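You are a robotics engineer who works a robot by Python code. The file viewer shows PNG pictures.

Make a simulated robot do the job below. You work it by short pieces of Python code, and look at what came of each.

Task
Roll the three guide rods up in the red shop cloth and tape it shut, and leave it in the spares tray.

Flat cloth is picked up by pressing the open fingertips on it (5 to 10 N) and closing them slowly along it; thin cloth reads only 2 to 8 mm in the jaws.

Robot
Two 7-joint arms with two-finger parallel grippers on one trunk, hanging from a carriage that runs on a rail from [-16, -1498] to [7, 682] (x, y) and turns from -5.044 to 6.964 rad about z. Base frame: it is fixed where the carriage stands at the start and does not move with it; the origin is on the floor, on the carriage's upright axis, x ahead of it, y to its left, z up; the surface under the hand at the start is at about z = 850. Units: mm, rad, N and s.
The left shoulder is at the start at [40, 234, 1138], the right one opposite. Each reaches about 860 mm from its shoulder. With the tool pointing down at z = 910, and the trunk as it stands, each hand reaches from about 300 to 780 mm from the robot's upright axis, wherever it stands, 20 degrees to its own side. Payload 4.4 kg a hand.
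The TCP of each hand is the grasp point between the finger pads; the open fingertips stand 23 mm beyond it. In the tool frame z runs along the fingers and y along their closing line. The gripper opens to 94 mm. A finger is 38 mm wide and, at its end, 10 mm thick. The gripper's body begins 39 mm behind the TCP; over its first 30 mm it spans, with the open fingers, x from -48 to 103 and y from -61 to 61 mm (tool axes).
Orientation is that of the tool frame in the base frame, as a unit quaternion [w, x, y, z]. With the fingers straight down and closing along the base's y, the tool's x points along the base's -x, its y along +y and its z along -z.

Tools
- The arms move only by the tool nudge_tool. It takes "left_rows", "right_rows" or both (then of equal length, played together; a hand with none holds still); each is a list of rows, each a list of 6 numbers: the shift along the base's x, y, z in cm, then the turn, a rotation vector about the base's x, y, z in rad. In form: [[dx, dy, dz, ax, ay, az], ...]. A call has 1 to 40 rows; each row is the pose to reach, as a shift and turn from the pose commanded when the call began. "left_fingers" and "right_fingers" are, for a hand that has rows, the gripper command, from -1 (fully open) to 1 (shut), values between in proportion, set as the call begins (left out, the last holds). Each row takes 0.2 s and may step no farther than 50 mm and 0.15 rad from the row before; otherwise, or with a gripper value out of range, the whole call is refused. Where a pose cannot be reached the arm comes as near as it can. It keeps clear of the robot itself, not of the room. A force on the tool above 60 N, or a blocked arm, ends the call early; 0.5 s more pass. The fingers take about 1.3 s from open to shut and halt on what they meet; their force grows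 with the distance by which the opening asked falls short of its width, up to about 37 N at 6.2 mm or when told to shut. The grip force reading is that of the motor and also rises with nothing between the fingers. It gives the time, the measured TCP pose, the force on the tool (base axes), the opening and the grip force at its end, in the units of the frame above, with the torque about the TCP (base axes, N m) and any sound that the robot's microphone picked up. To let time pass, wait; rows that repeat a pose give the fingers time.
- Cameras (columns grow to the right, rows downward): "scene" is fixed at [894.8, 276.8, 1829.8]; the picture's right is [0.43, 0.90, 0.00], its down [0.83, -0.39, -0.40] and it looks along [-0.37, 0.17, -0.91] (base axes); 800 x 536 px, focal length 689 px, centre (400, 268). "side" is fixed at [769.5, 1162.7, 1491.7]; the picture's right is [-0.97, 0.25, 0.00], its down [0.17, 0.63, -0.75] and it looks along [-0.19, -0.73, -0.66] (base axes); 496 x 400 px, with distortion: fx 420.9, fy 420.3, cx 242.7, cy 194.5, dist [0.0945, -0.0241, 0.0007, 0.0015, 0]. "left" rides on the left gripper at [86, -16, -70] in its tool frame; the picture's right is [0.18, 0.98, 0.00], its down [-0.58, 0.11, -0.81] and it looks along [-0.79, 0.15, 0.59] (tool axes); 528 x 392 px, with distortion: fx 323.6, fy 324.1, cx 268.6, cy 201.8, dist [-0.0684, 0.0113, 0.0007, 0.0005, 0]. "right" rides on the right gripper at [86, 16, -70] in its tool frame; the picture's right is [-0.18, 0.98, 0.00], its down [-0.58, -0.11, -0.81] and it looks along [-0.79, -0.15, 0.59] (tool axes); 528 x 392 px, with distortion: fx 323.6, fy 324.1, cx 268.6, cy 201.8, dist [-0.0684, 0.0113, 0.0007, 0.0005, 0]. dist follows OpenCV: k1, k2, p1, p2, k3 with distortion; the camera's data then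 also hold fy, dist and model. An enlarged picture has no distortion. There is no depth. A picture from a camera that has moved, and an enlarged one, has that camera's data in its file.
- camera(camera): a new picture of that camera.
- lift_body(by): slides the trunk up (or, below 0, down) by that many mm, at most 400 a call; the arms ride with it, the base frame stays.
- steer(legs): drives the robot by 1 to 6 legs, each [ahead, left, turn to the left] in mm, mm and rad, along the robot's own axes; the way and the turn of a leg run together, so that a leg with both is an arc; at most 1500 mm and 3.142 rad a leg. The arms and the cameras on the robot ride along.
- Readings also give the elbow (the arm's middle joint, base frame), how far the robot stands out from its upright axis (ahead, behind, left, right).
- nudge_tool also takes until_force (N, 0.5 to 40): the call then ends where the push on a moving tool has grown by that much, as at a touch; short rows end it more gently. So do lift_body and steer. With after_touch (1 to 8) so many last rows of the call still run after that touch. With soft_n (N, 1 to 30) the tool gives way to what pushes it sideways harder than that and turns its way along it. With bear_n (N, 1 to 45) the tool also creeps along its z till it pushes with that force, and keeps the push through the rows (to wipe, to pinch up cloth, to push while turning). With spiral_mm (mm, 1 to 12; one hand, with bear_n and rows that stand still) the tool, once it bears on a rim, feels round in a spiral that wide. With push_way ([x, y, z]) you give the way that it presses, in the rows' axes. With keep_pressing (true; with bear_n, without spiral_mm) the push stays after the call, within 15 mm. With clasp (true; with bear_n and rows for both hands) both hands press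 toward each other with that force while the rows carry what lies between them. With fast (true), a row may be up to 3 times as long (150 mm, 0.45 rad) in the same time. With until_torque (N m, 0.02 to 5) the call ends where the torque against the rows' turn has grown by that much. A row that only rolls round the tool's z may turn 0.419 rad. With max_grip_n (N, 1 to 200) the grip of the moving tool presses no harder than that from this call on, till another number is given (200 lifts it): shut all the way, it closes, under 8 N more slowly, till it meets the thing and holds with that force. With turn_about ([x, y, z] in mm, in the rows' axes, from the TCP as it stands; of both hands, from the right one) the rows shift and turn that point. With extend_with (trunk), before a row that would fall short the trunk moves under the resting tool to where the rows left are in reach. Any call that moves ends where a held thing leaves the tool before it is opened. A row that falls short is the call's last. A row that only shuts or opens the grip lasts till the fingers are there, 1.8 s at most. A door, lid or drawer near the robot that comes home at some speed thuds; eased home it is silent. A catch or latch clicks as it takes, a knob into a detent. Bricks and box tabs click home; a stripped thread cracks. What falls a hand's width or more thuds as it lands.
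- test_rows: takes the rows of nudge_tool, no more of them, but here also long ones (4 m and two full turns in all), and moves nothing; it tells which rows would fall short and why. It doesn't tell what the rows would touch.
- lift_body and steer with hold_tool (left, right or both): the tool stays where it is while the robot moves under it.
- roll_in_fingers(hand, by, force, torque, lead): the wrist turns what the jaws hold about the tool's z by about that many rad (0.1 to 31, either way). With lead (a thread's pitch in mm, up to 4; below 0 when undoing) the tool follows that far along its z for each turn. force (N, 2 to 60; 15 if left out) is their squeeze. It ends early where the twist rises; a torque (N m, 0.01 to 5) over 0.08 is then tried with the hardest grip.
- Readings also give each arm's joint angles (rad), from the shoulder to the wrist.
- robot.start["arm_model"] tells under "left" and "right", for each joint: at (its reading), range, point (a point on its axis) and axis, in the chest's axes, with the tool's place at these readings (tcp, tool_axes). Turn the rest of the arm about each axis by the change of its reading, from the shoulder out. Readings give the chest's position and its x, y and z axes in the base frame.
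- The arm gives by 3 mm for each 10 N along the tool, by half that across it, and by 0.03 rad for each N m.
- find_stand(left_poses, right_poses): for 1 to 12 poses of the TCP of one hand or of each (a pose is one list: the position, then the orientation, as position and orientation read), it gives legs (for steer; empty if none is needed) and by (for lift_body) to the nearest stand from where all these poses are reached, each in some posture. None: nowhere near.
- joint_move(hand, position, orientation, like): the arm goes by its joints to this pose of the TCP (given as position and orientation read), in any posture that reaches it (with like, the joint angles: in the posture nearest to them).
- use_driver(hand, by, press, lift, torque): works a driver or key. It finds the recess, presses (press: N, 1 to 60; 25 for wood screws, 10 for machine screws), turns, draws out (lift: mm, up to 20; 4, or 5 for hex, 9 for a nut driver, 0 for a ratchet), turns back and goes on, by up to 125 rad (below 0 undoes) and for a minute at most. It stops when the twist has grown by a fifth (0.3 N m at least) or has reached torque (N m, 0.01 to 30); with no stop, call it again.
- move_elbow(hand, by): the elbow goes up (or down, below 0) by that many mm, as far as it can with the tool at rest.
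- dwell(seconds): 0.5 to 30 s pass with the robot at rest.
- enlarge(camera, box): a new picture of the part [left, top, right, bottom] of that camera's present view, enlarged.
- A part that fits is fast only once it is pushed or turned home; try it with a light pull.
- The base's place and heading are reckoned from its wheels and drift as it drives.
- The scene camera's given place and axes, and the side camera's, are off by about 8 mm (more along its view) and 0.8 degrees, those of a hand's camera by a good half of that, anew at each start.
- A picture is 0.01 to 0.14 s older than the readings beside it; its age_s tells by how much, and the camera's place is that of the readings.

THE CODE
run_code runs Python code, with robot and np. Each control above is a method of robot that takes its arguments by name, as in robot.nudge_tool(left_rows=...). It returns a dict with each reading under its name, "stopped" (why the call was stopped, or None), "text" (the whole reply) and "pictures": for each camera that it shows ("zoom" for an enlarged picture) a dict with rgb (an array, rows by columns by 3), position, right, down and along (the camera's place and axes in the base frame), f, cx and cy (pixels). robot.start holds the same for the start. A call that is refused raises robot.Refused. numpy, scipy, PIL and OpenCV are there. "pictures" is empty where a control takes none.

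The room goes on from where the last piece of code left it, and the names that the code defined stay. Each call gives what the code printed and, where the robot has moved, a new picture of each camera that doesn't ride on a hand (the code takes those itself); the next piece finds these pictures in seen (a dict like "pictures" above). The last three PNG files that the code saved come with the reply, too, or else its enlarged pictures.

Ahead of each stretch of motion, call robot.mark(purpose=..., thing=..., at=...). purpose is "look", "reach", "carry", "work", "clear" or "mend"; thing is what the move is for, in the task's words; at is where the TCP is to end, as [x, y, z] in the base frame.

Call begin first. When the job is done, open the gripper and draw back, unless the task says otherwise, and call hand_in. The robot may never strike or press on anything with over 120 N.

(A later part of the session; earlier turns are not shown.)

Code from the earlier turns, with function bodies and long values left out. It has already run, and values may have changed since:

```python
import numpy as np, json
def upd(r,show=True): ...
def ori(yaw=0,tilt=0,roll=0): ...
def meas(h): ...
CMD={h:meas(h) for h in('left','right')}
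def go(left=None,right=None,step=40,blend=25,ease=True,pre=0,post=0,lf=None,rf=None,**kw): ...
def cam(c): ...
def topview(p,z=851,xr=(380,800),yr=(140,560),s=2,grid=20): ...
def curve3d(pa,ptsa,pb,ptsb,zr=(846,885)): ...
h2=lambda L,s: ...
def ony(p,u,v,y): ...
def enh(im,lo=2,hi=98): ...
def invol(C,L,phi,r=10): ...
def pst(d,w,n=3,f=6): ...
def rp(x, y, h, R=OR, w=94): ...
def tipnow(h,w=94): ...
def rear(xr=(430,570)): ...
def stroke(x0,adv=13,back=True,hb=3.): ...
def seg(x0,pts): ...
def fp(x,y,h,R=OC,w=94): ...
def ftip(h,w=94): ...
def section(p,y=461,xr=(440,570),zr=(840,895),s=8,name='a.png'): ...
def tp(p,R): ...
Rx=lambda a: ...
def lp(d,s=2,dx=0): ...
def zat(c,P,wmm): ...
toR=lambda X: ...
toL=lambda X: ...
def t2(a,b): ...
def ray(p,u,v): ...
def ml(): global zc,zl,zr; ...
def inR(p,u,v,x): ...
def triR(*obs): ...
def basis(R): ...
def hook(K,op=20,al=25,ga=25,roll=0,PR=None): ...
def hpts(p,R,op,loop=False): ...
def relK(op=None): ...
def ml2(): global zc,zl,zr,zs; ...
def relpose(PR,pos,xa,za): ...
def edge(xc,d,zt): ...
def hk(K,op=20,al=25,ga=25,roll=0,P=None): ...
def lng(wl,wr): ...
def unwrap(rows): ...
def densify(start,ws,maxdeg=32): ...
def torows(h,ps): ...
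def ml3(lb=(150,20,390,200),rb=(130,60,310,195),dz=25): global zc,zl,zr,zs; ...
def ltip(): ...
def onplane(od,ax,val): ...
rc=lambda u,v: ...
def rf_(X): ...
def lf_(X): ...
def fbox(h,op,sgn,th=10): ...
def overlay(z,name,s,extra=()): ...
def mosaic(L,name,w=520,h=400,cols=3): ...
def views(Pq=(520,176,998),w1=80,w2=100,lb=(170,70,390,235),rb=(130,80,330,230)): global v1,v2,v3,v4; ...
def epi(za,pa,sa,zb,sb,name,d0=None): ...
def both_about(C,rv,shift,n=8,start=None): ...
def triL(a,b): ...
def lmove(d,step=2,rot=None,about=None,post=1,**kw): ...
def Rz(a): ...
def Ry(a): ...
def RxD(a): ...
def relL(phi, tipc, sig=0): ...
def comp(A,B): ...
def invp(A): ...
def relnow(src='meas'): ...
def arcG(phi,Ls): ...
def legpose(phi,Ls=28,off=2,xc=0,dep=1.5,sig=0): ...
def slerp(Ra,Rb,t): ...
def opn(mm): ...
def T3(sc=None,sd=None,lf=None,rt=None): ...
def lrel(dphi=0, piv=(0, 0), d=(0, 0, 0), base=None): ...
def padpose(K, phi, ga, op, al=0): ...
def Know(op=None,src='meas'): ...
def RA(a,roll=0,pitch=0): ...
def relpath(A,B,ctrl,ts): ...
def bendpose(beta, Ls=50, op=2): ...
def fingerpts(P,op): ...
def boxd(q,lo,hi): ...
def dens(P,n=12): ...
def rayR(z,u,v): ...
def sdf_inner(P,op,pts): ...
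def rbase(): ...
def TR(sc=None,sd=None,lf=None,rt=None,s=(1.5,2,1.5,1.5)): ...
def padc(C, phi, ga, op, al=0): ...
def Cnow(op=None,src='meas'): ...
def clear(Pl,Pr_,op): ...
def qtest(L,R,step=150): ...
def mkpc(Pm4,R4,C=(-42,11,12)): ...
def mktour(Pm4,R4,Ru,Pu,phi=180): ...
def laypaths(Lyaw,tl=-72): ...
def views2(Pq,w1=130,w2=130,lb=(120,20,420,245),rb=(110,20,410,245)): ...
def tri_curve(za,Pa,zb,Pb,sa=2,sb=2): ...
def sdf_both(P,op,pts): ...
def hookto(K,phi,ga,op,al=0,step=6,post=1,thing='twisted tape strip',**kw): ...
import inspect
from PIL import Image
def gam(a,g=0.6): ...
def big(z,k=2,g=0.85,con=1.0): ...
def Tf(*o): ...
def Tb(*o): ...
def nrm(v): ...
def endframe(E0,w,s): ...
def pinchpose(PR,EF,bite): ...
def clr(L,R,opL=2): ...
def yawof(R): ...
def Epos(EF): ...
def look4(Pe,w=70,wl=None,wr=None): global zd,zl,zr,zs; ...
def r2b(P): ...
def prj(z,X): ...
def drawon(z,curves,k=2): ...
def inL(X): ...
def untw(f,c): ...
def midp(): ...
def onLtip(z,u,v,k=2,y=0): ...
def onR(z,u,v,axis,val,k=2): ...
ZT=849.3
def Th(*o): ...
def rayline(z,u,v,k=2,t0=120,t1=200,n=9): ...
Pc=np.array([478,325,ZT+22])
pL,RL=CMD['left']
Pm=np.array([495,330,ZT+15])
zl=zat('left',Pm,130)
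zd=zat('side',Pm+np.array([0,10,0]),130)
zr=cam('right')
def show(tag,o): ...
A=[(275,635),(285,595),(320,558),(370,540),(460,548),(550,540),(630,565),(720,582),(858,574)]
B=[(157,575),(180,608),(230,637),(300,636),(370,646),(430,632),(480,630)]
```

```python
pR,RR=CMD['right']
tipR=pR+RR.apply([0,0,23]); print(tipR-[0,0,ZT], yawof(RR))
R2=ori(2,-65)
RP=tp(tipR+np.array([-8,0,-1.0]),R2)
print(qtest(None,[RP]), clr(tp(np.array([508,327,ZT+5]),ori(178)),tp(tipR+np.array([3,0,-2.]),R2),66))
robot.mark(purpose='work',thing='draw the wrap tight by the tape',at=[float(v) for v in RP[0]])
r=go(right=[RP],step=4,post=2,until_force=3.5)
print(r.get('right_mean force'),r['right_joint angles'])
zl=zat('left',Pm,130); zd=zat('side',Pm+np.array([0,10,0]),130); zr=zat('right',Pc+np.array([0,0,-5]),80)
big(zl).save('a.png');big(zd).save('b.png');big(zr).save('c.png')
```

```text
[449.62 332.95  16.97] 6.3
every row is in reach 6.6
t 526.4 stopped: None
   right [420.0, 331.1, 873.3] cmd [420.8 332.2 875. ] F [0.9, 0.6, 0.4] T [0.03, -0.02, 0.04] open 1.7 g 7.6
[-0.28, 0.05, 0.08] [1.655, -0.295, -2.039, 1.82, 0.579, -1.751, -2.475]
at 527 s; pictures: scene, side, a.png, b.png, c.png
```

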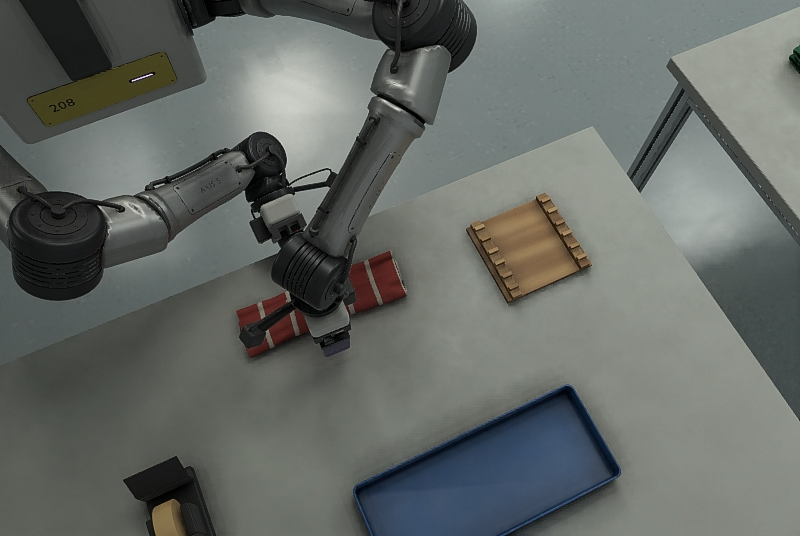

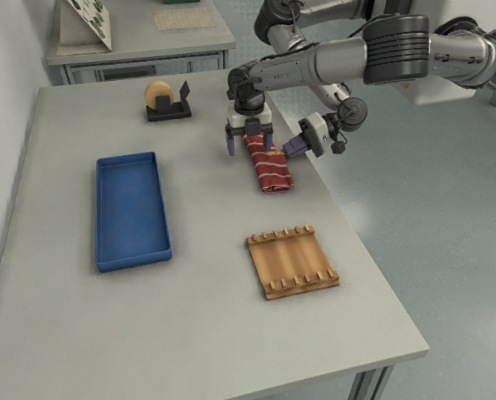

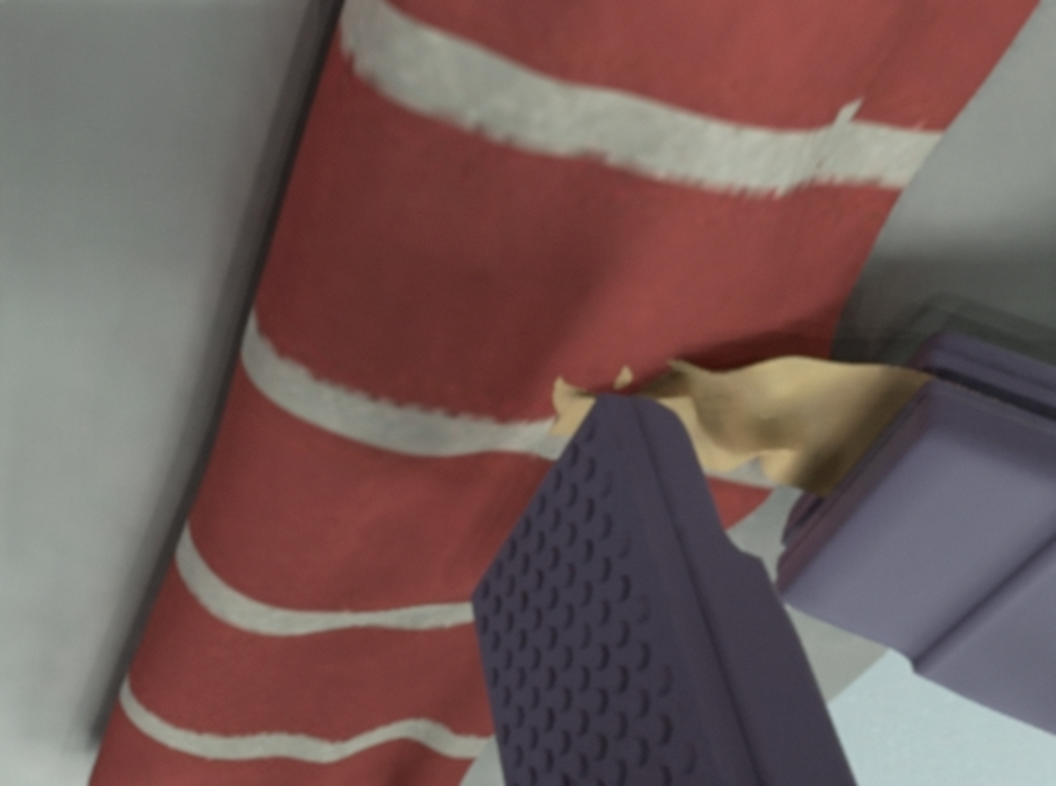

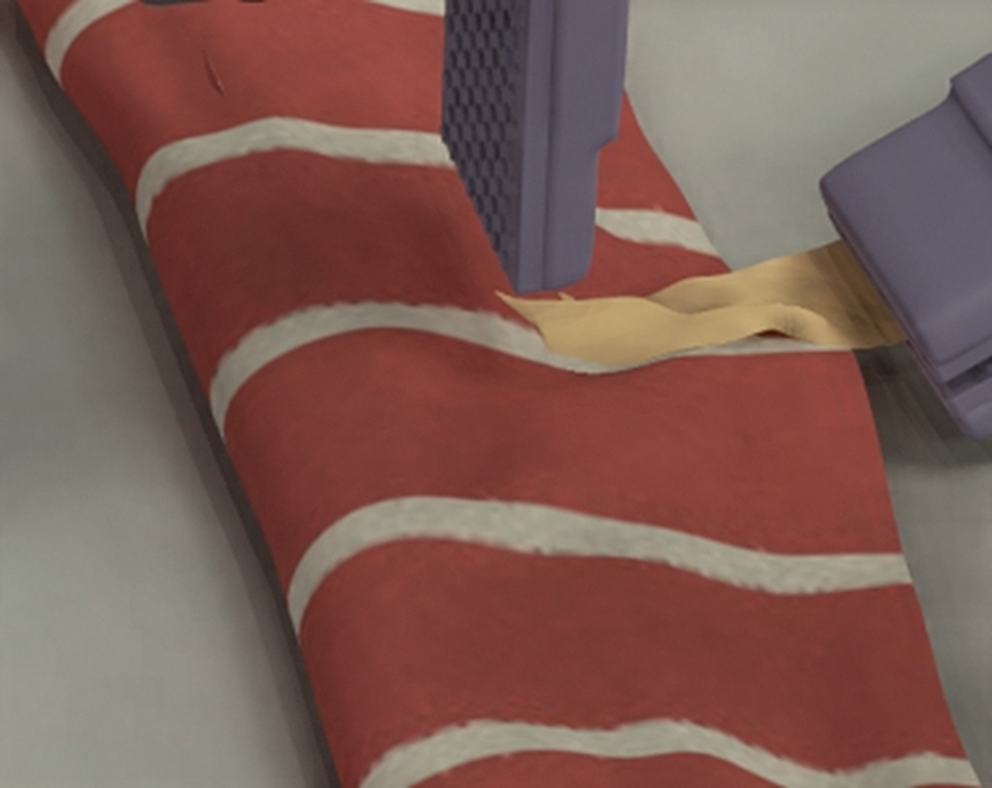

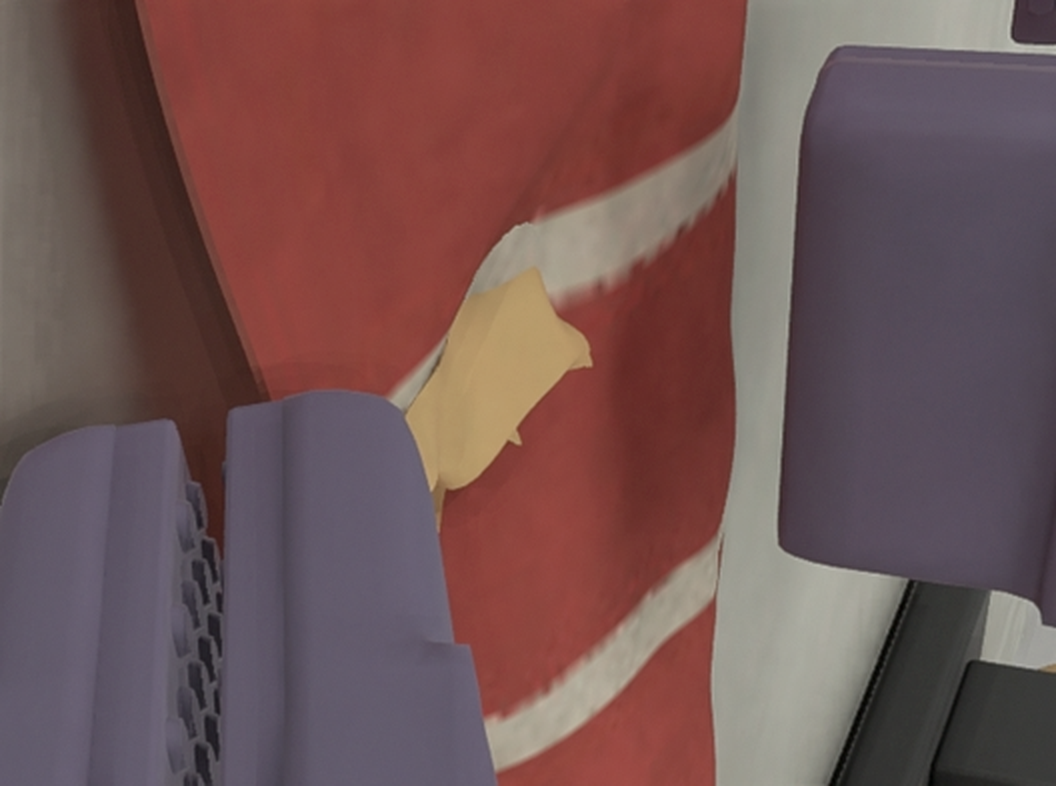

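```python
RP=tp(np.array([435.5,332.5,ZT+15.5]),ori(1,-70))
LC=tp(np.array([505.5,326.5,ZT+33]),ori(178))
print(qtest([LC],[RP]), clr(LC,RP,66), clr(tp(np.array([504,326.5,ZT+5]),ori(178)),tp(np.array([446,332.5,ZT+13]),ori(1,-70)),66))
robot.mark(purpose='reach',thing='rolled cloth',at=[float(v) for v in LC[0]])
r=go(left=[LC],right=[RP],step=7,post=2,lf=66)
Pm=np.array([488,330,ZT+15])
zl=zat('left',Pm,130); zd=zat('side',Pm+np.array([0,10,0]),130); zr=zat('right',np.array([470,345,ZT+12]),90)
big(zl).save('a.png');big(zd).save('b.png');big(zr,2,0.6).save('c.png')
```

```text
every row is in reach 20.8 9.0
t 529.7 stopped: None
   left [503.8, 326.1, 905.4] cmd [505.5 326.5 905.3] F [-0.4, -0.7, -0.5] T [-0.02, -0.01, -0.01] open 66.0 g 0.1
   right [412.9, 331.9, 870.9] cmd [413.9 332.1 872.7] F [0.0, -0.6, 0.0] T [-0.02, -0.02, 0.0] open 1.7 g 8.0
at 530 s; pictures: scene, side, a.png, b.png, c.png
```

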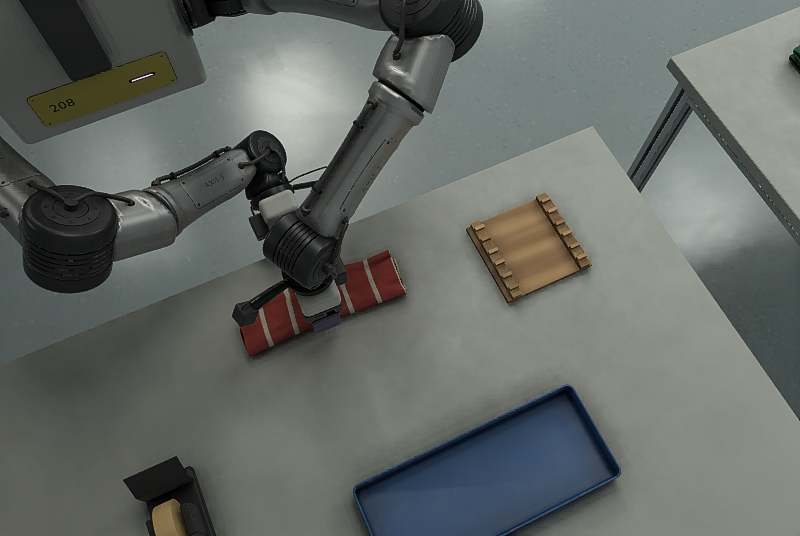

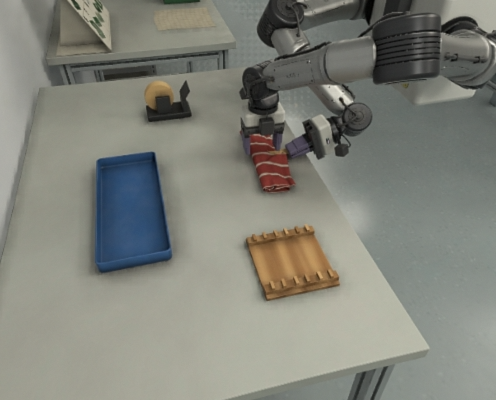

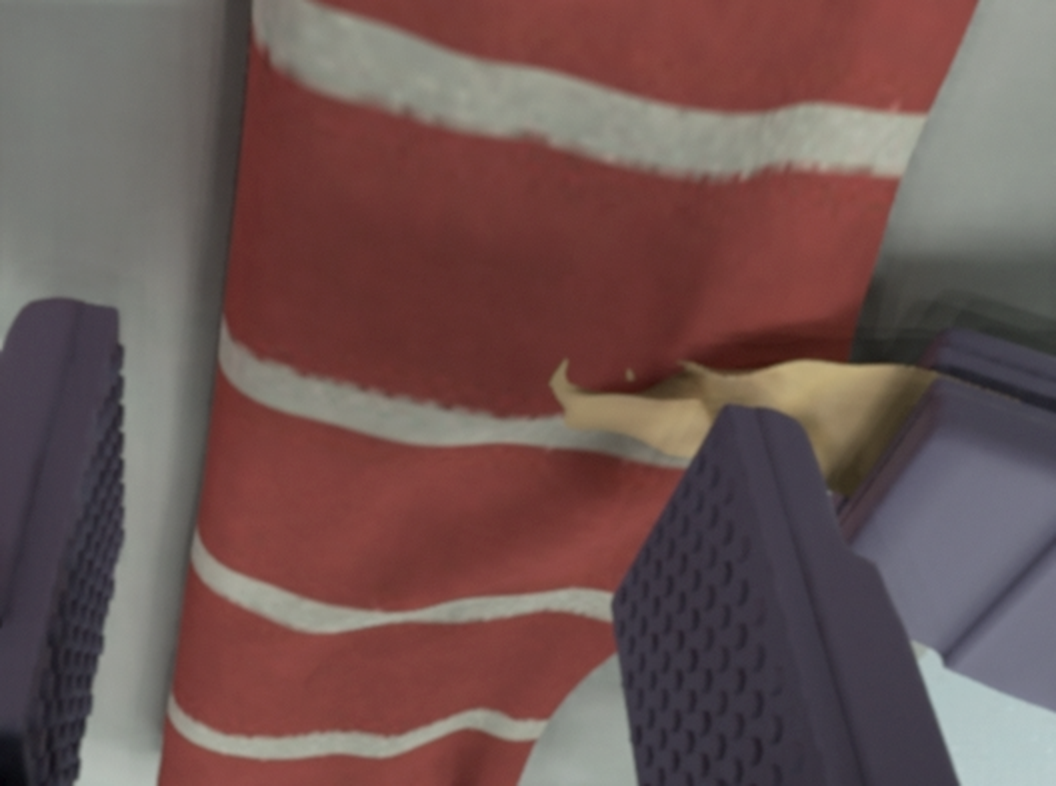

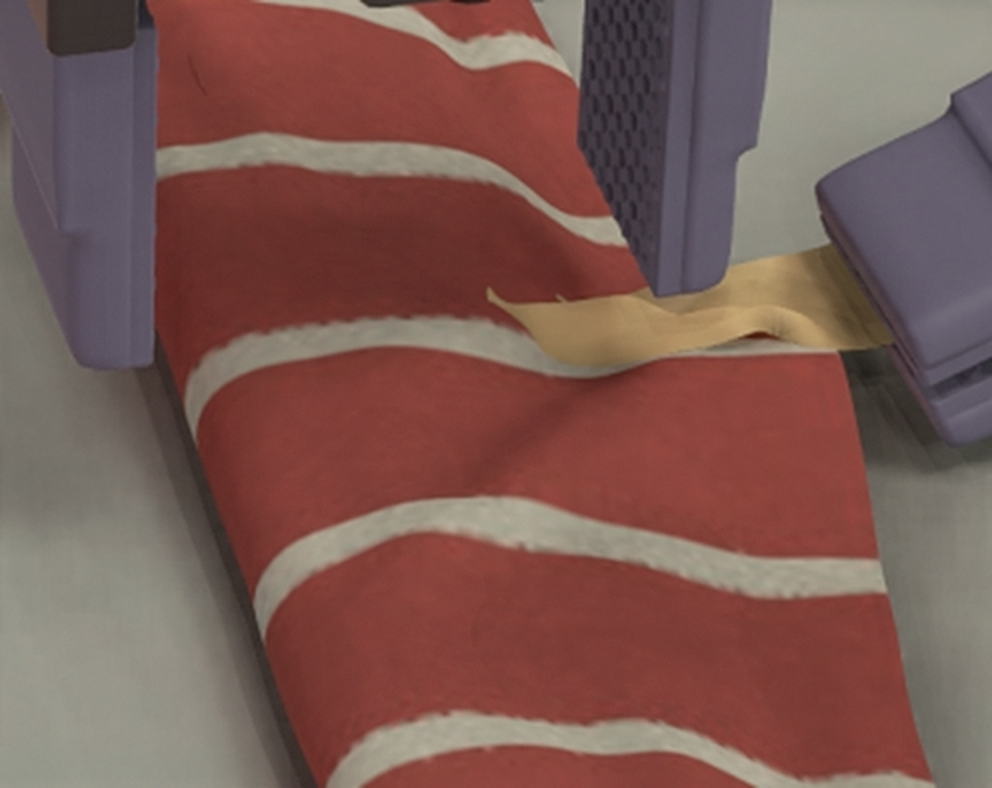

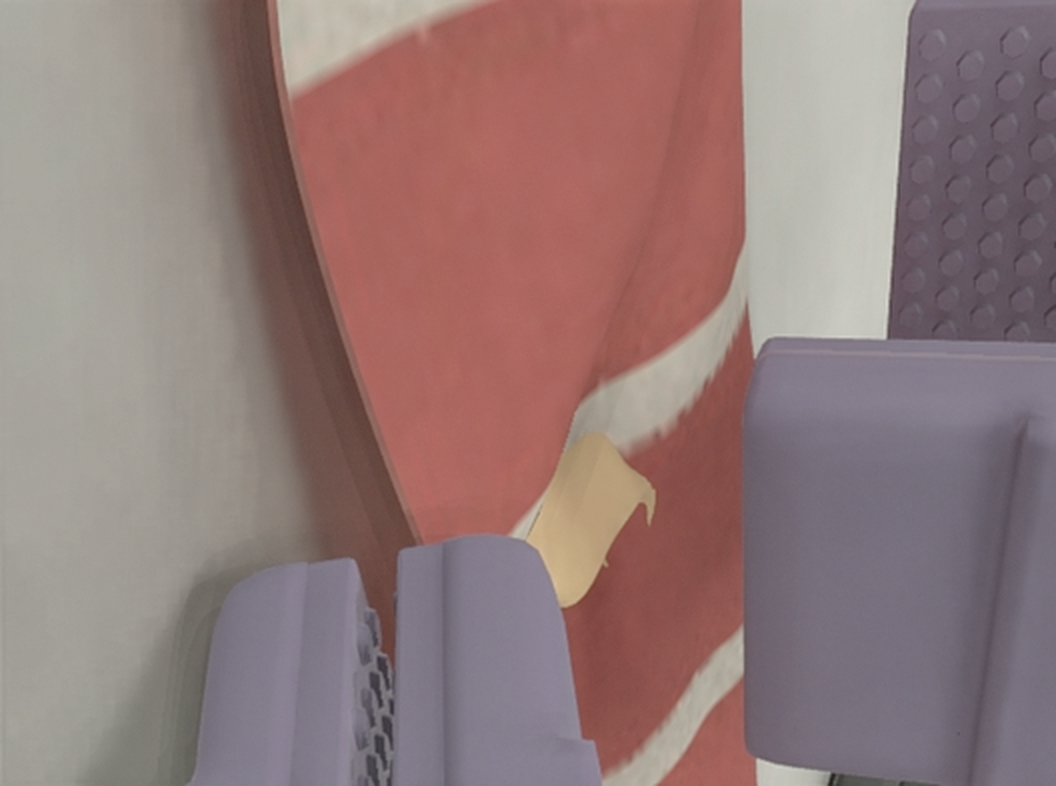

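```python
A=[(158,178),(200,172),(270,165),(380,174),(470,181),(520,195),(570,232),(620,245)]
B=[(255,35),(275,75),(330,100),(430,120),(540,140),(640,168),(720,180),(800,170),(898,177)]
show('s300',tri_curve(zd,A,zl,B))
A=[(195,440),(205,400),(250,372),(330,358),(420,345),(500,358),(570,377),(640,368)]
B=[(219,360),(235,388),(290,415),(370,438),(440,446),(540,447),(620,458),(690,467)]
show('s336',tri_curve(zd,A,zl,B))
A=[(265,635),(280,595),(330,562),(420,533),(520,548),(620,565),(720,590),(790,598),(884,592)]
B=[(192,565),(215,590),(270,620),(320,633),(400,622),(470,620),(560,611),(612,619)]
show('s372',tri_curve(zd,A,zl,B))
print('edgeU',Th((zd,838/2,352/2),(zr,420/2,540/2)))
ze=zat('side',np.array([500,450,ZT+10]),110); section(ze,y=455,xr=(430,560),zr=(835,895),s=8,name='a.png')
zs=zat('scene',np.array([495,330,ZT+10]),300); big(zs,1).resize((1200,804),Image.LANCZOS).save('b.png')
big(ze).save('c.png')
```

```text
s300 [(521.6, 288.7, 22.5, 0.1), (515.9, 289.5, 23.0, 0.1), (506.2, 290.0, 22.8, 0.0), (491.2, 292.3, 20.2, 0.2), (478.9, 294.0, 18.1, 0.1), (471.9, 294.7, 15.0, 0.0), (465.0, 296.6, 9.0, 0.0), (458.0, 297.4, 6.2, 0.1)]
s336 [(528.4, 332.3, 10.9, 0.0), (526.7, 330.8, 16.0, 0.0), (520.7, 331.3, 19.8, 0.0), (510.3, 332.8, 21.2, 0.1), (498.0, 333.1, 21.3, 0.2), (487.2, 334.4, 18.1, 0.3), (478.2, 337.0, 15.2, 0.0), (468.5, 337.3, 15.1, 0.2)]
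s372 [(531.1, 375.3, 11.0, 0.1), (528.6, 373.2, 15.4, 0.0), (522.1, 373.4, 19.6, 0.0), (510.5, 374.3, 22.6, 0.0), (497.2, 375.1, 18.3, 0.1), (484.2, 377.2, 14.6, 0.1), (471.2, 379.7, 9.9, 0.2), (462.1, 381.3, 8.0, 0.2), (450.4, 384.4, 9.0, 7.1)]
edgeU (array([442.9, 344.5,  14.6]), [2.8, 2.8])
at 534 s; pictures: b.png, c.png
```

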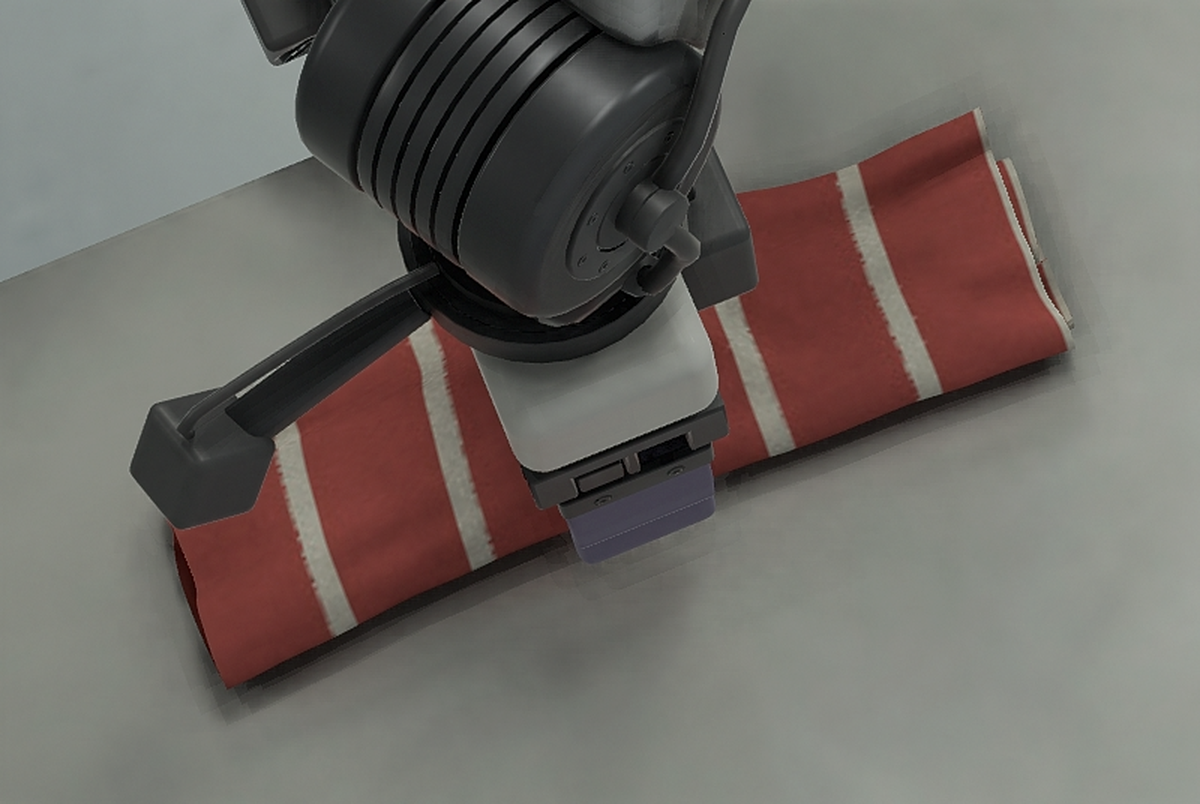

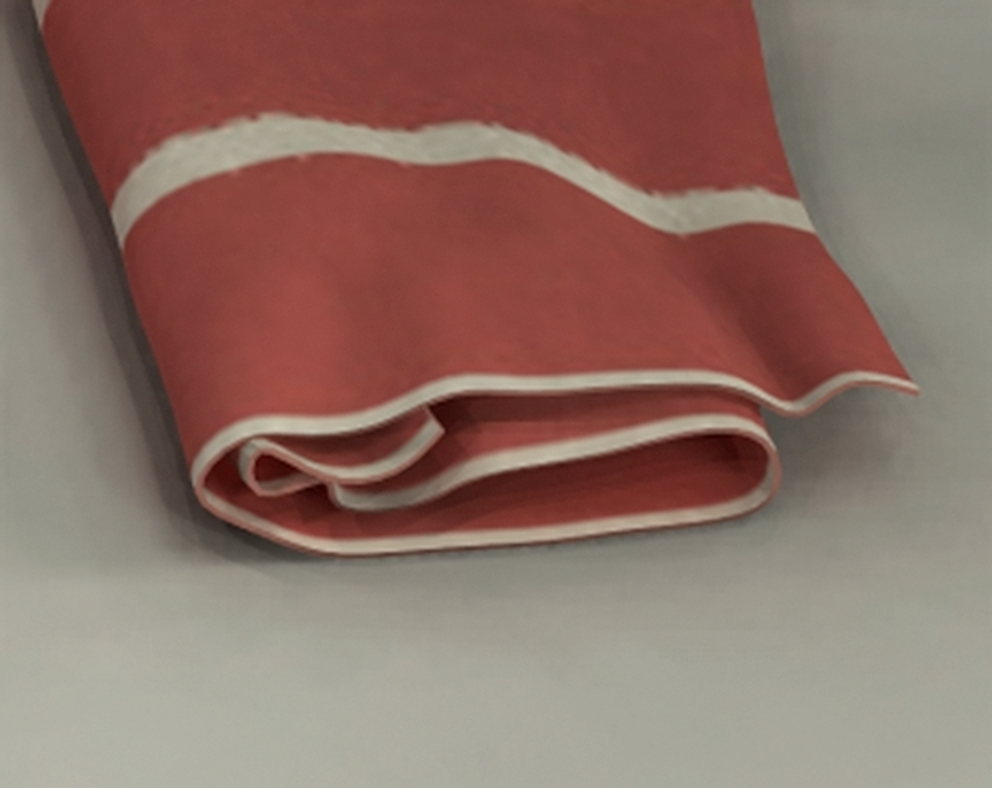

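```python
def rowsof(h,poses):
    p0,R0=CMD[h]
    return [[float(v) for v in np.r_[(p-p0)/10,(R*R0.inv()).as_rotvec()]] for p,R in poses]
def op2c(mm): return float(np.clip(1-2*mm/94.,-1,1))
def run(L=None,R=None,lf=None,rf=None,**kw):
    a={}
    if L is not None: a['left_rows']=rowsof('left',L)
    if R is not None: a['right_rows']=rowsof('right',R)
    if lf is not None: a['left_fingers']=op2c(lf)
    if rf is not None: a['right_fingers']=op2c(rf)
    r=robot.nudge_tool(**a,**kw); upd(r)
    for h,P in (('left',L),('right',R)):
        if P is None: continue
        if r['stopped'] is None: CMD[h]=(P[-1][0].copy(),P[-1][1])
        else:
            pm,Rm=meas(h); seq=[CMD[h]]+list(P); best=None
            for (a0,A0),(a1,A1) in zip(seq[:-1],seq[1:]):
                for s in np.linspace(0,1,11):
                    p=a0*(1-s)+a1*s; Rq=slerp(A0,A1,s); d=np.linalg.norm(p-pm)+100*(Rq*Rm.inv()).magnitude()
                    if best is None or d<best[0]: best=(d,p,Rq)
            CMD[h]=(best[1],best[2])
    return r
def lerp(A,B,s): return (A[0]*(1-s)+B[0]*s,slerp(A[1],B[1],s))
LC1=tp(np.array([504.3,326.5,ZT+22]),ori(176)); LC2=tp(np.array([504.3,326.5,ZT+5.5]),ori(176))
R0=CMD['right']; R1=(R0[0]+np.array([8,0,0.]),R0[1])
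L=[lerp(CMD['left'],LC1,s) for s in (0.15,0.4,0.7,1)]+[lerp(LC1,LC2,s) for s in np.linspace(0,1,12)[1:]]+[LC2]*2
R=[R0]*7+[lerp(R0,R1,s) for s in (0.03,0.1,0.2,0.32,0.46,0.62,0.8,1)]+[R1]*2
print(len(L),len(R),clr(LC2,R1,72),op2c(66))
```

```text
17 17 7.8 -0.4042553191489362
at 534 s; pictures: none, as the robot has not moved
```

```python
tip0R=R0[0]+R0[1].apply([0,0,23])
R0b=tp(tip0R,ori(0,-74)); R1=(R0b[0]+np.array([8,0,0.]),R0b[1])
print(clr(LC2,R1,72))
R=[lerp(R0,R0b,s) for s in np.linspace(0,1,8)[1:]]+[lerp(R0b,R1,s) for s in (0.03,0.1,0.2,0.32,0.46,0.62,0.8,1)]+[R1]*2
robot.mark(purpose='reach',thing='rolled cloth',at=[float(v) for v in LC2[0]])
r=run(L,R,lf=72,until_force=4)
print(r.get('left_mean force'),r.get('right_mean force'),'tip h',meas('left')[0][2]-23-ZT)
def v3_(P=np.array([485,330,ZT+12]),wl=120,wd=120,wr=80,Pr=None):
    global zl,zd,zr
    zl=zat('left',P,wl); zd=zat('side',P,wd); zr=zat('right',P if Pr is None else Pr,wr)
    big(zl).save('a.png');big(zd).save('b.png');big(zr,2,0.7).save('c.png')
v3_(Pr=np.array([460,335,ZT+10]))
```

```text
8.7
t 538.0 stopped stopped in row 17 (left hand): the force on the tool changed by as much as was asked; the commanded pose now lies on the row's line, as far along as the tool got
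  left [503.9, 326.7, 878.6] [0.0, -0.682, 0.731, 0.0] F [0.7, -0.1, 1.2] T [0.03, 0.03, 0.0] open 71.9 g 0.0
  right [418.7, 332.5, 868.4] [0.427, 0.559, 0.569, 0.426] F [-1.0, -0.4, 0.3] T [0.01, 0.01, 0.03] open 1.8 g 8.5
[1.0, -0.36, 2.9] [-0.07, 0.85, -0.02] tip h 6.300000000000068
at 539 s; pictures: scene, side, a.png, b.png, c.png
```

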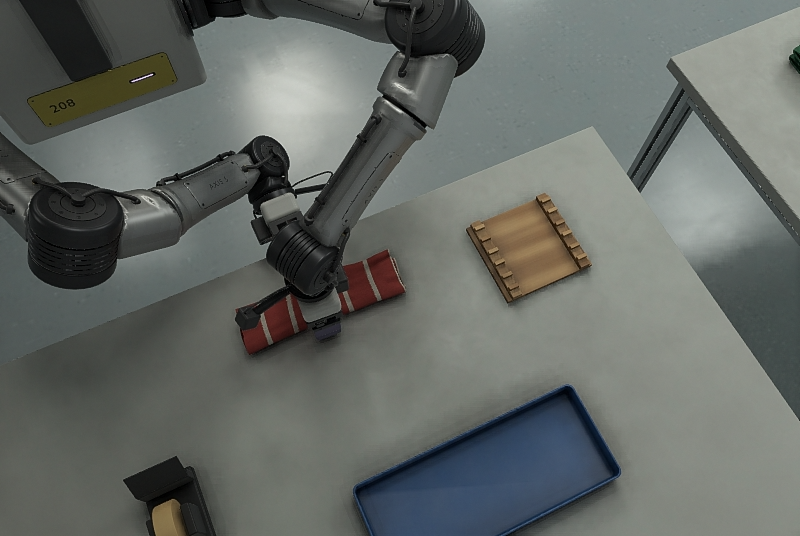

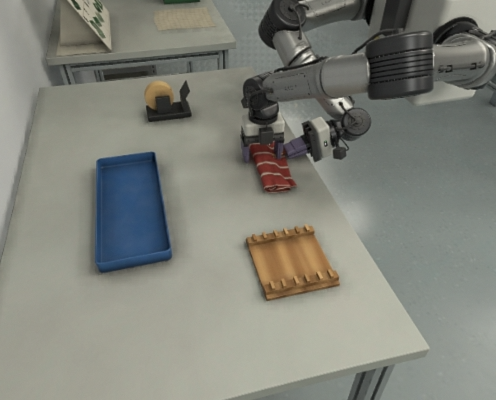

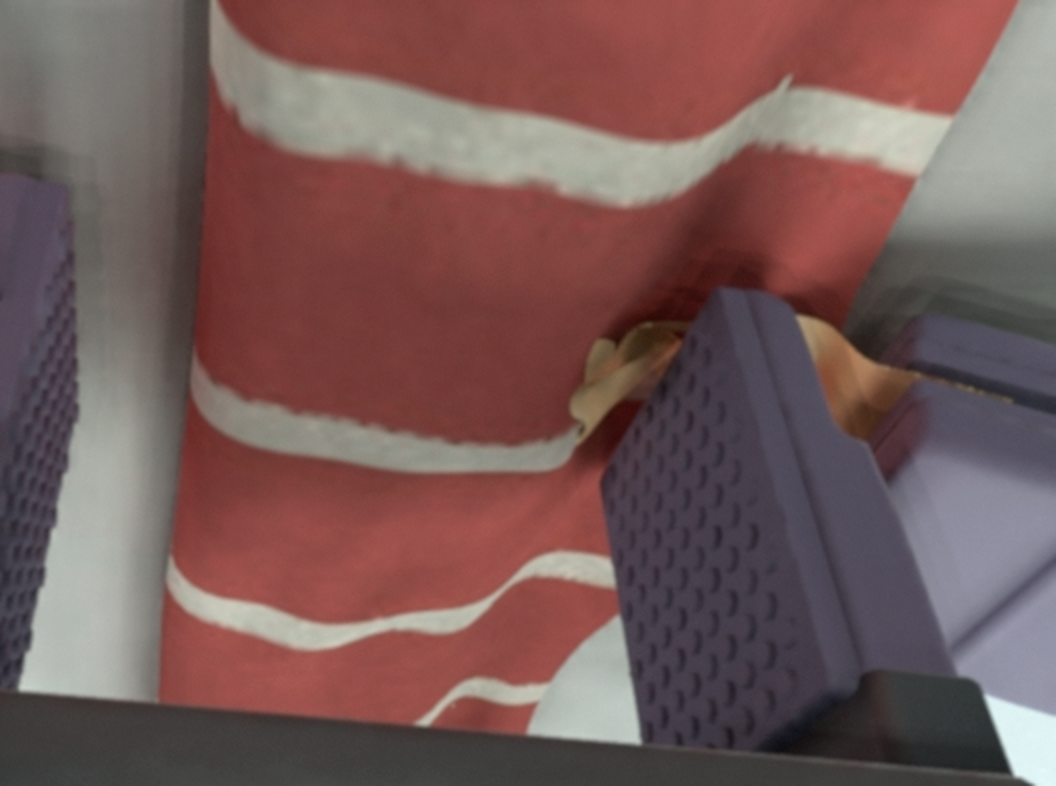

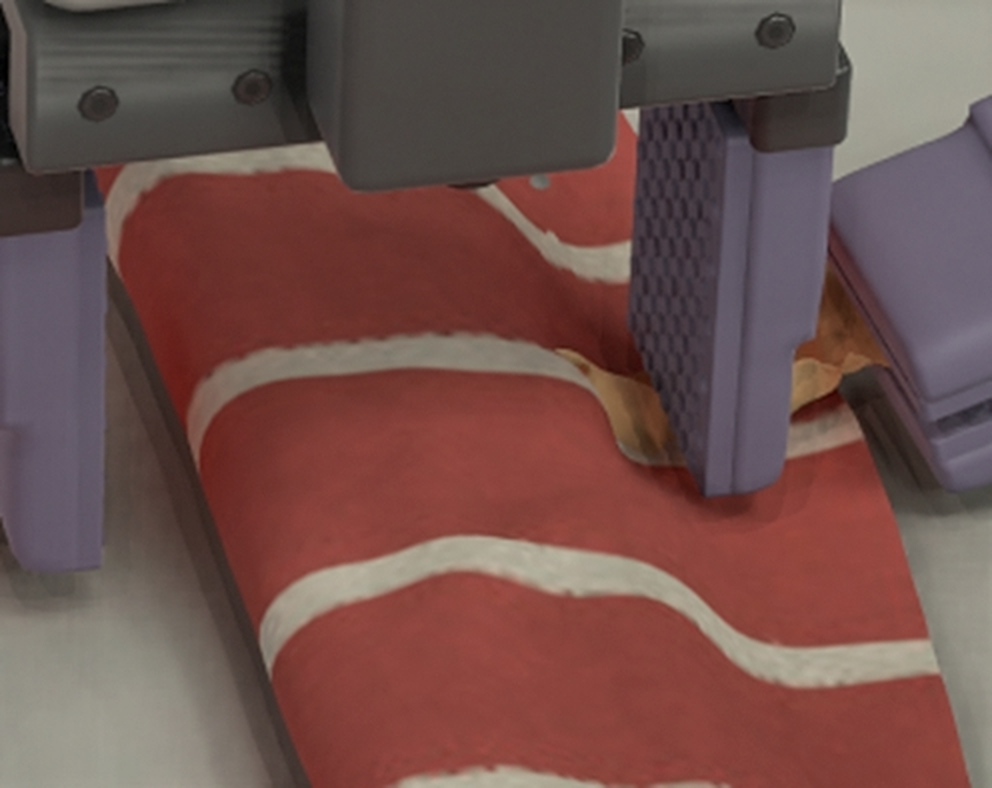

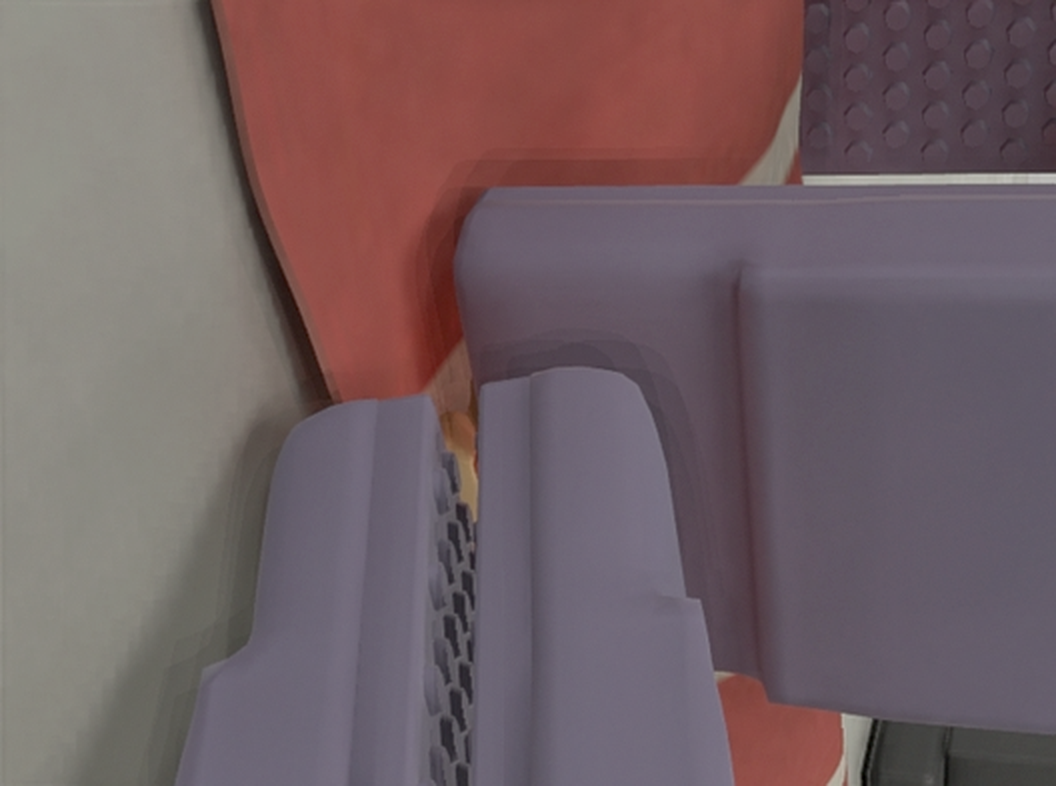

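```python
A=[(108,262),(112,225),(150,182),(250,172),(340,172),(490,200),(520,232),(560,270),(600,282),(630,282)]
B=[(210,60),(235,115),(290,150),(380,160),(500,182),(620,208),(680,192),(750,146),(830,155),(917,176)]
show('s300',tri_curve(zd,A,zl,B))
A=[(198,465),(210,420),(260,388),(330,376),(430,366),(540,376),(590,397),(612,440),(630,460),(680,467)]
B=[(192,390),(205,418),(260,448),(340,463),(440,473),(540,470),(575,450),(585,428),(625,400)]
show('s336',tri_curve(zd,A,zl,B))
A=[(272,665),(285,625),(350,602),(465,572),(560,595),(650,598),(700,635),(745,675),(810,688),(938,672)]
B=[(168,578),(190,608),(250,632),(315,650),(390,631),(455,632),(500,602),(545,578),(614,588)]
show('s372',tri_curve(zd,A,zl,B))
print(CMD['left'][0],CMD['right'][0])
```

```text
s300 [(524.6, 289.2, 12.1, 1.6), (523.5, 287.0, 16.0, 0.9), (519.1, 288.4, 22.5, 0.0), (507.0, 290.3, 23.1, 0.2), (495.9, 291.9, 22.3, 0.0), (477.0, 293.6, 15.9, 0.0), (473.3, 294.9, 11.4, 0.1), (468.3, 296.2, 5.7, 0.0), (463.4, 297.4, 3.8, 0.1), (459.6, 297.7, 3.4, 0.1)]
s336 [(525.3, 332.5, 12.1, 0.6), (523.3, 330.5, 16.9, 0.0), (517.4, 331.1, 20.9, 0.0), (509.0, 332.1, 21.8, 0.0), (496.9, 333.0, 21.7, 0.3), (483.5, 334.7, 19.0, 0.2), (477.2, 334.9, 14.9, 0.0), (475.6, 339.1, 11.3, 0.0), (472.7, 338.0, 7.0, 0.1), (466.0, 337.2, 4.1, 2.2)]
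s372 [(528.1, 374.0, 13.3, 0.0), (526.0, 371.8, 17.2, 0.0), (518.8, 373.5, 20.3, 0.0), (505.4, 374.7, 23.0, 0.0), (494.0, 375.9, 18.3, 0.1), (483.3, 377.0, 16.6, 0.0), (477.4, 378.4, 11.2, 0.1), (472.6, 381.4, 6.5, 0.0), (464.4, 381.5, 3.2, 0.2), (449.6, 384.2, 4.7, 5.3)]
[504.3  326.5  878.55] [418.64 332.5  871.14]
at 539 s; pictures: none, as the robot has not moved
```

```python
LA=CMD['left']; LB=(np.array([500.4,326.8,LA[0][2]+0.6]),LA[1]); LD=(np.array([500.4,326.8,ZT+23+3.6]),LA[1])
L=[lerp(LA,LB,s) for s in (0.25,0.6,0.9,1,1,1,1,1)]+[lerp(LB,LD,s) for s in np.linspace(0,1,7)[1:]]+[LD]*2
robot.mark(purpose='reach',thing='rolled cloth',at=[float(v) for v in LD[0]])
r=run(L,None,lf=52,max_grip_n=7,until_force=7)
print(r.get('left_mean force'),r.get('right_mean force'),'tip h',meas('left')[0][2]-23-ZT)
v3_(Pr=np.array([460,335,ZT+10]))
```

```text
t 542.3 stopped stopped in row 16 (left hand): the force on the tool changed by as much as was asked; the commanded pose now lies on the row's line, as far along as the tool got
  left [498.9, 325.6, 877.7] [-0.005, -0.681, 0.732, 0.004] F [-0.4, 0.4, 1.7] T [-0.01, 0.03, 0.0] open 51.4 g 0.2
  right [420.9, 332.1, 870.1] [0.426, 0.56, 0.569, 0.425] F [1.0, -0.4, -0.6] T [-0.01, 0.03, 0.0] open 1.7 g 7.8
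[-2.5, 0.75, 6.13] [2.99, -0.93, -2.05] tip h 5.400000000000091
at 543 s; pictures: scene, side, a.png, b.png, c.png
```

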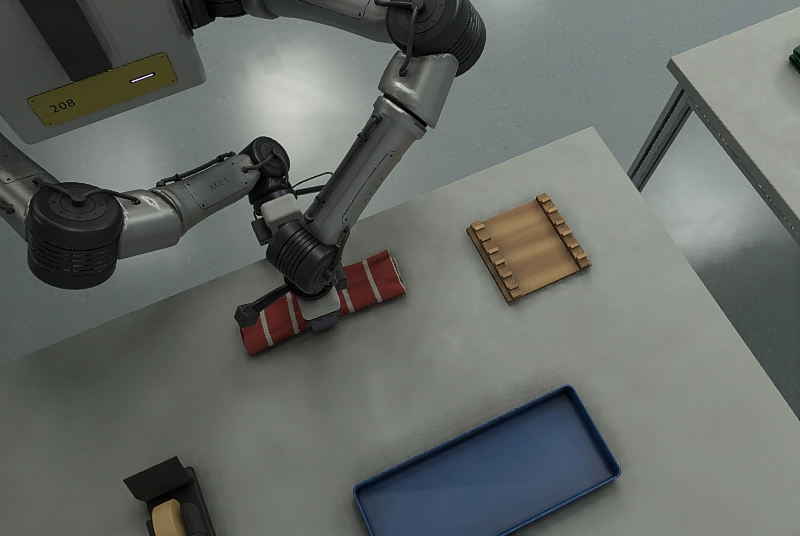

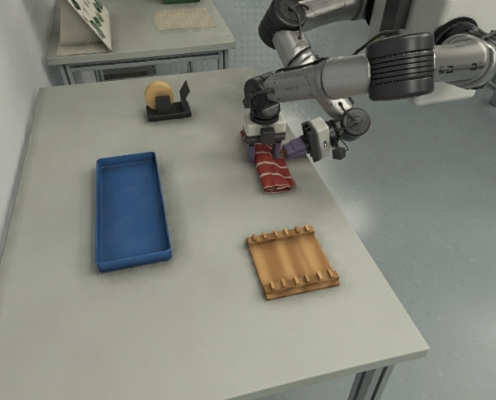

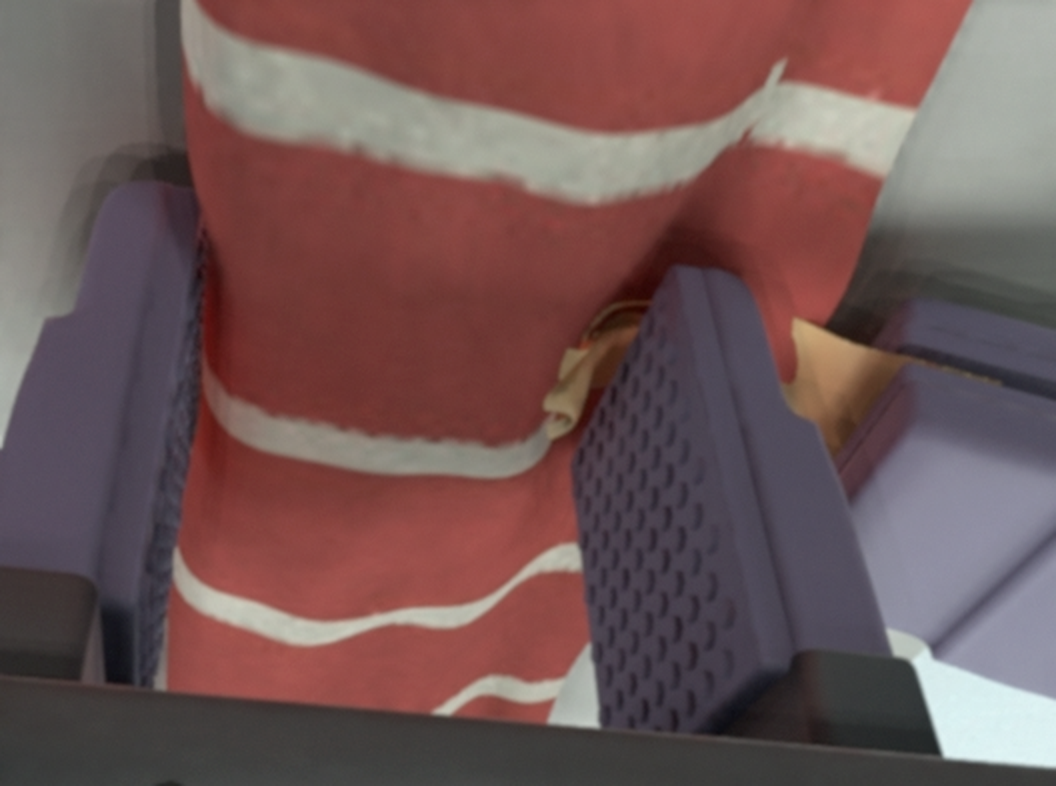

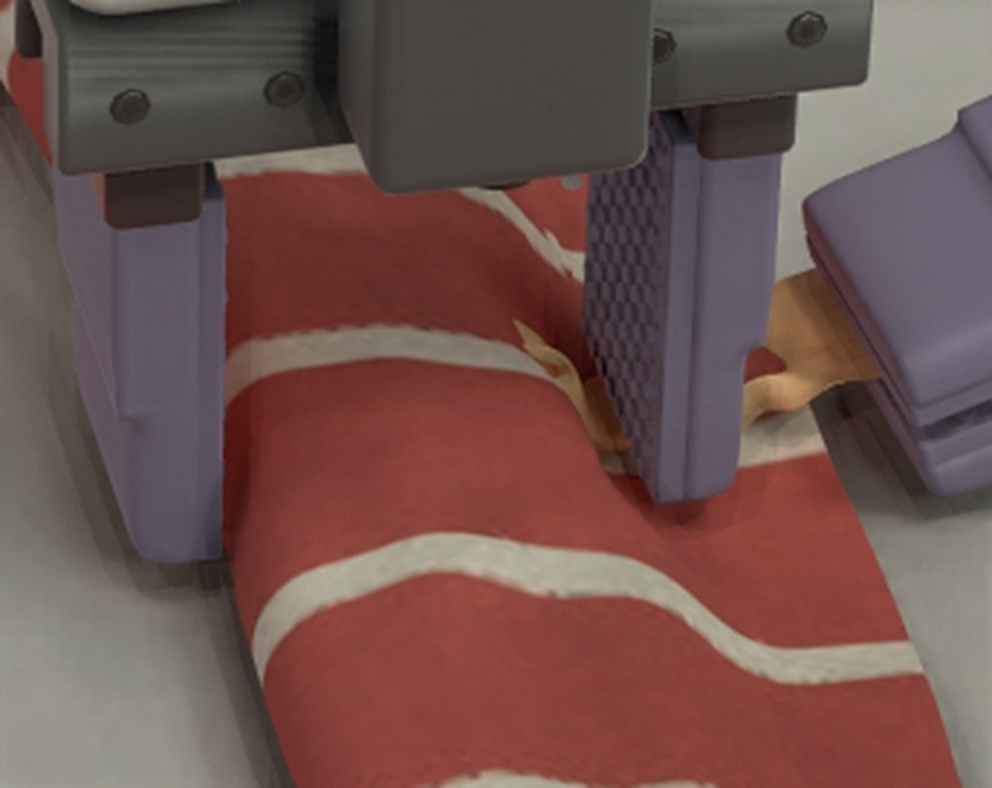

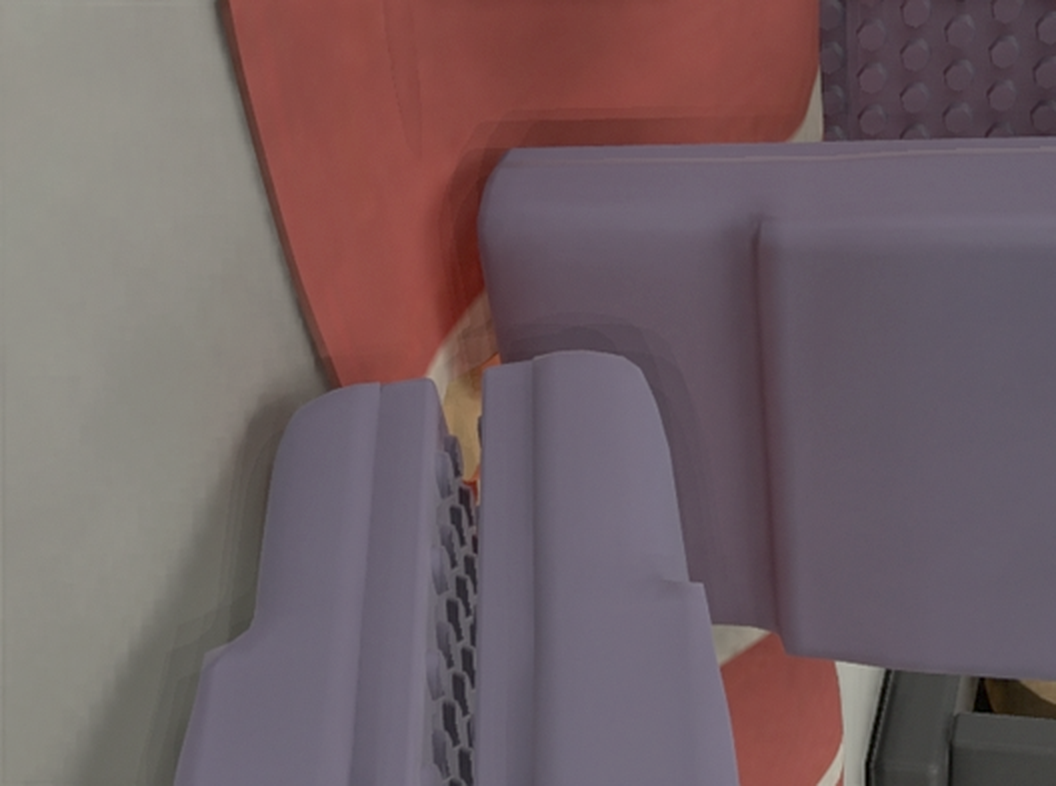

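```python
LA=CMD['left']; print(LA[0])
LB=(LA[0]+np.array([-1.8,0,-0.3]),LA[1]); RA_=CMD['right']; RB=(RA_[0]+np.array([2.0,0,0]),RA_[1])
robot.mark(purpose='reach',thing='rolled cloth',at=[float(v) for v in LB[0]])
r=run(None,[lerp(RA_,RB,0.5),RB])
r=run([lerp(LA,LB,0.5)]+[LB]*7,None,lf=0,max_grip_n=15)
print(r.get('left_mean force'),r.get('right_mean force'),'tip h',meas('left')[0][2]-23-ZT)
v3_(Pr=np.array([460,335,ZT+10]))
```

```text
[500.4  326.8  877.69]
t 543.3 stopped None
  left [499.0, 325.5, 877.7] [-0.005, -0.681, 0.732, 0.003] F [0.0, 0.1, 1.6] T [-0.01, 0.09, 0.02] open 51.6 g 0.6
  right [422.4, 331.1, 869.5] [0.426, 0.56, 0.569, 0.425] F [-0.1, 1.4, -0.5] T [-0.01, 0.0, 0.0] open 1.7 g 8.2
t 546.0 stopped None
  left [497.5, 327.0, 882.4] [-0.004, -0.682, 0.732, 0.001] F [-1.8, 0.8, 8.5] T [0.06, 0.17, -0.06] open 43.8 g 14.7
  right [422.8, 331.1, 869.4] [0.427, 0.559, 0.569, 0.426] F [1.1, -1.3, -1.1] T [0.0, 0.0, 0.01] open 1.7 g 8.8
[-2.34, 0.95, 8.12] [0.65, -0.78, -0.61] tip h 10.100000000000023
at 546 s; pictures: scene, side, a.png, b.png, c.png
```

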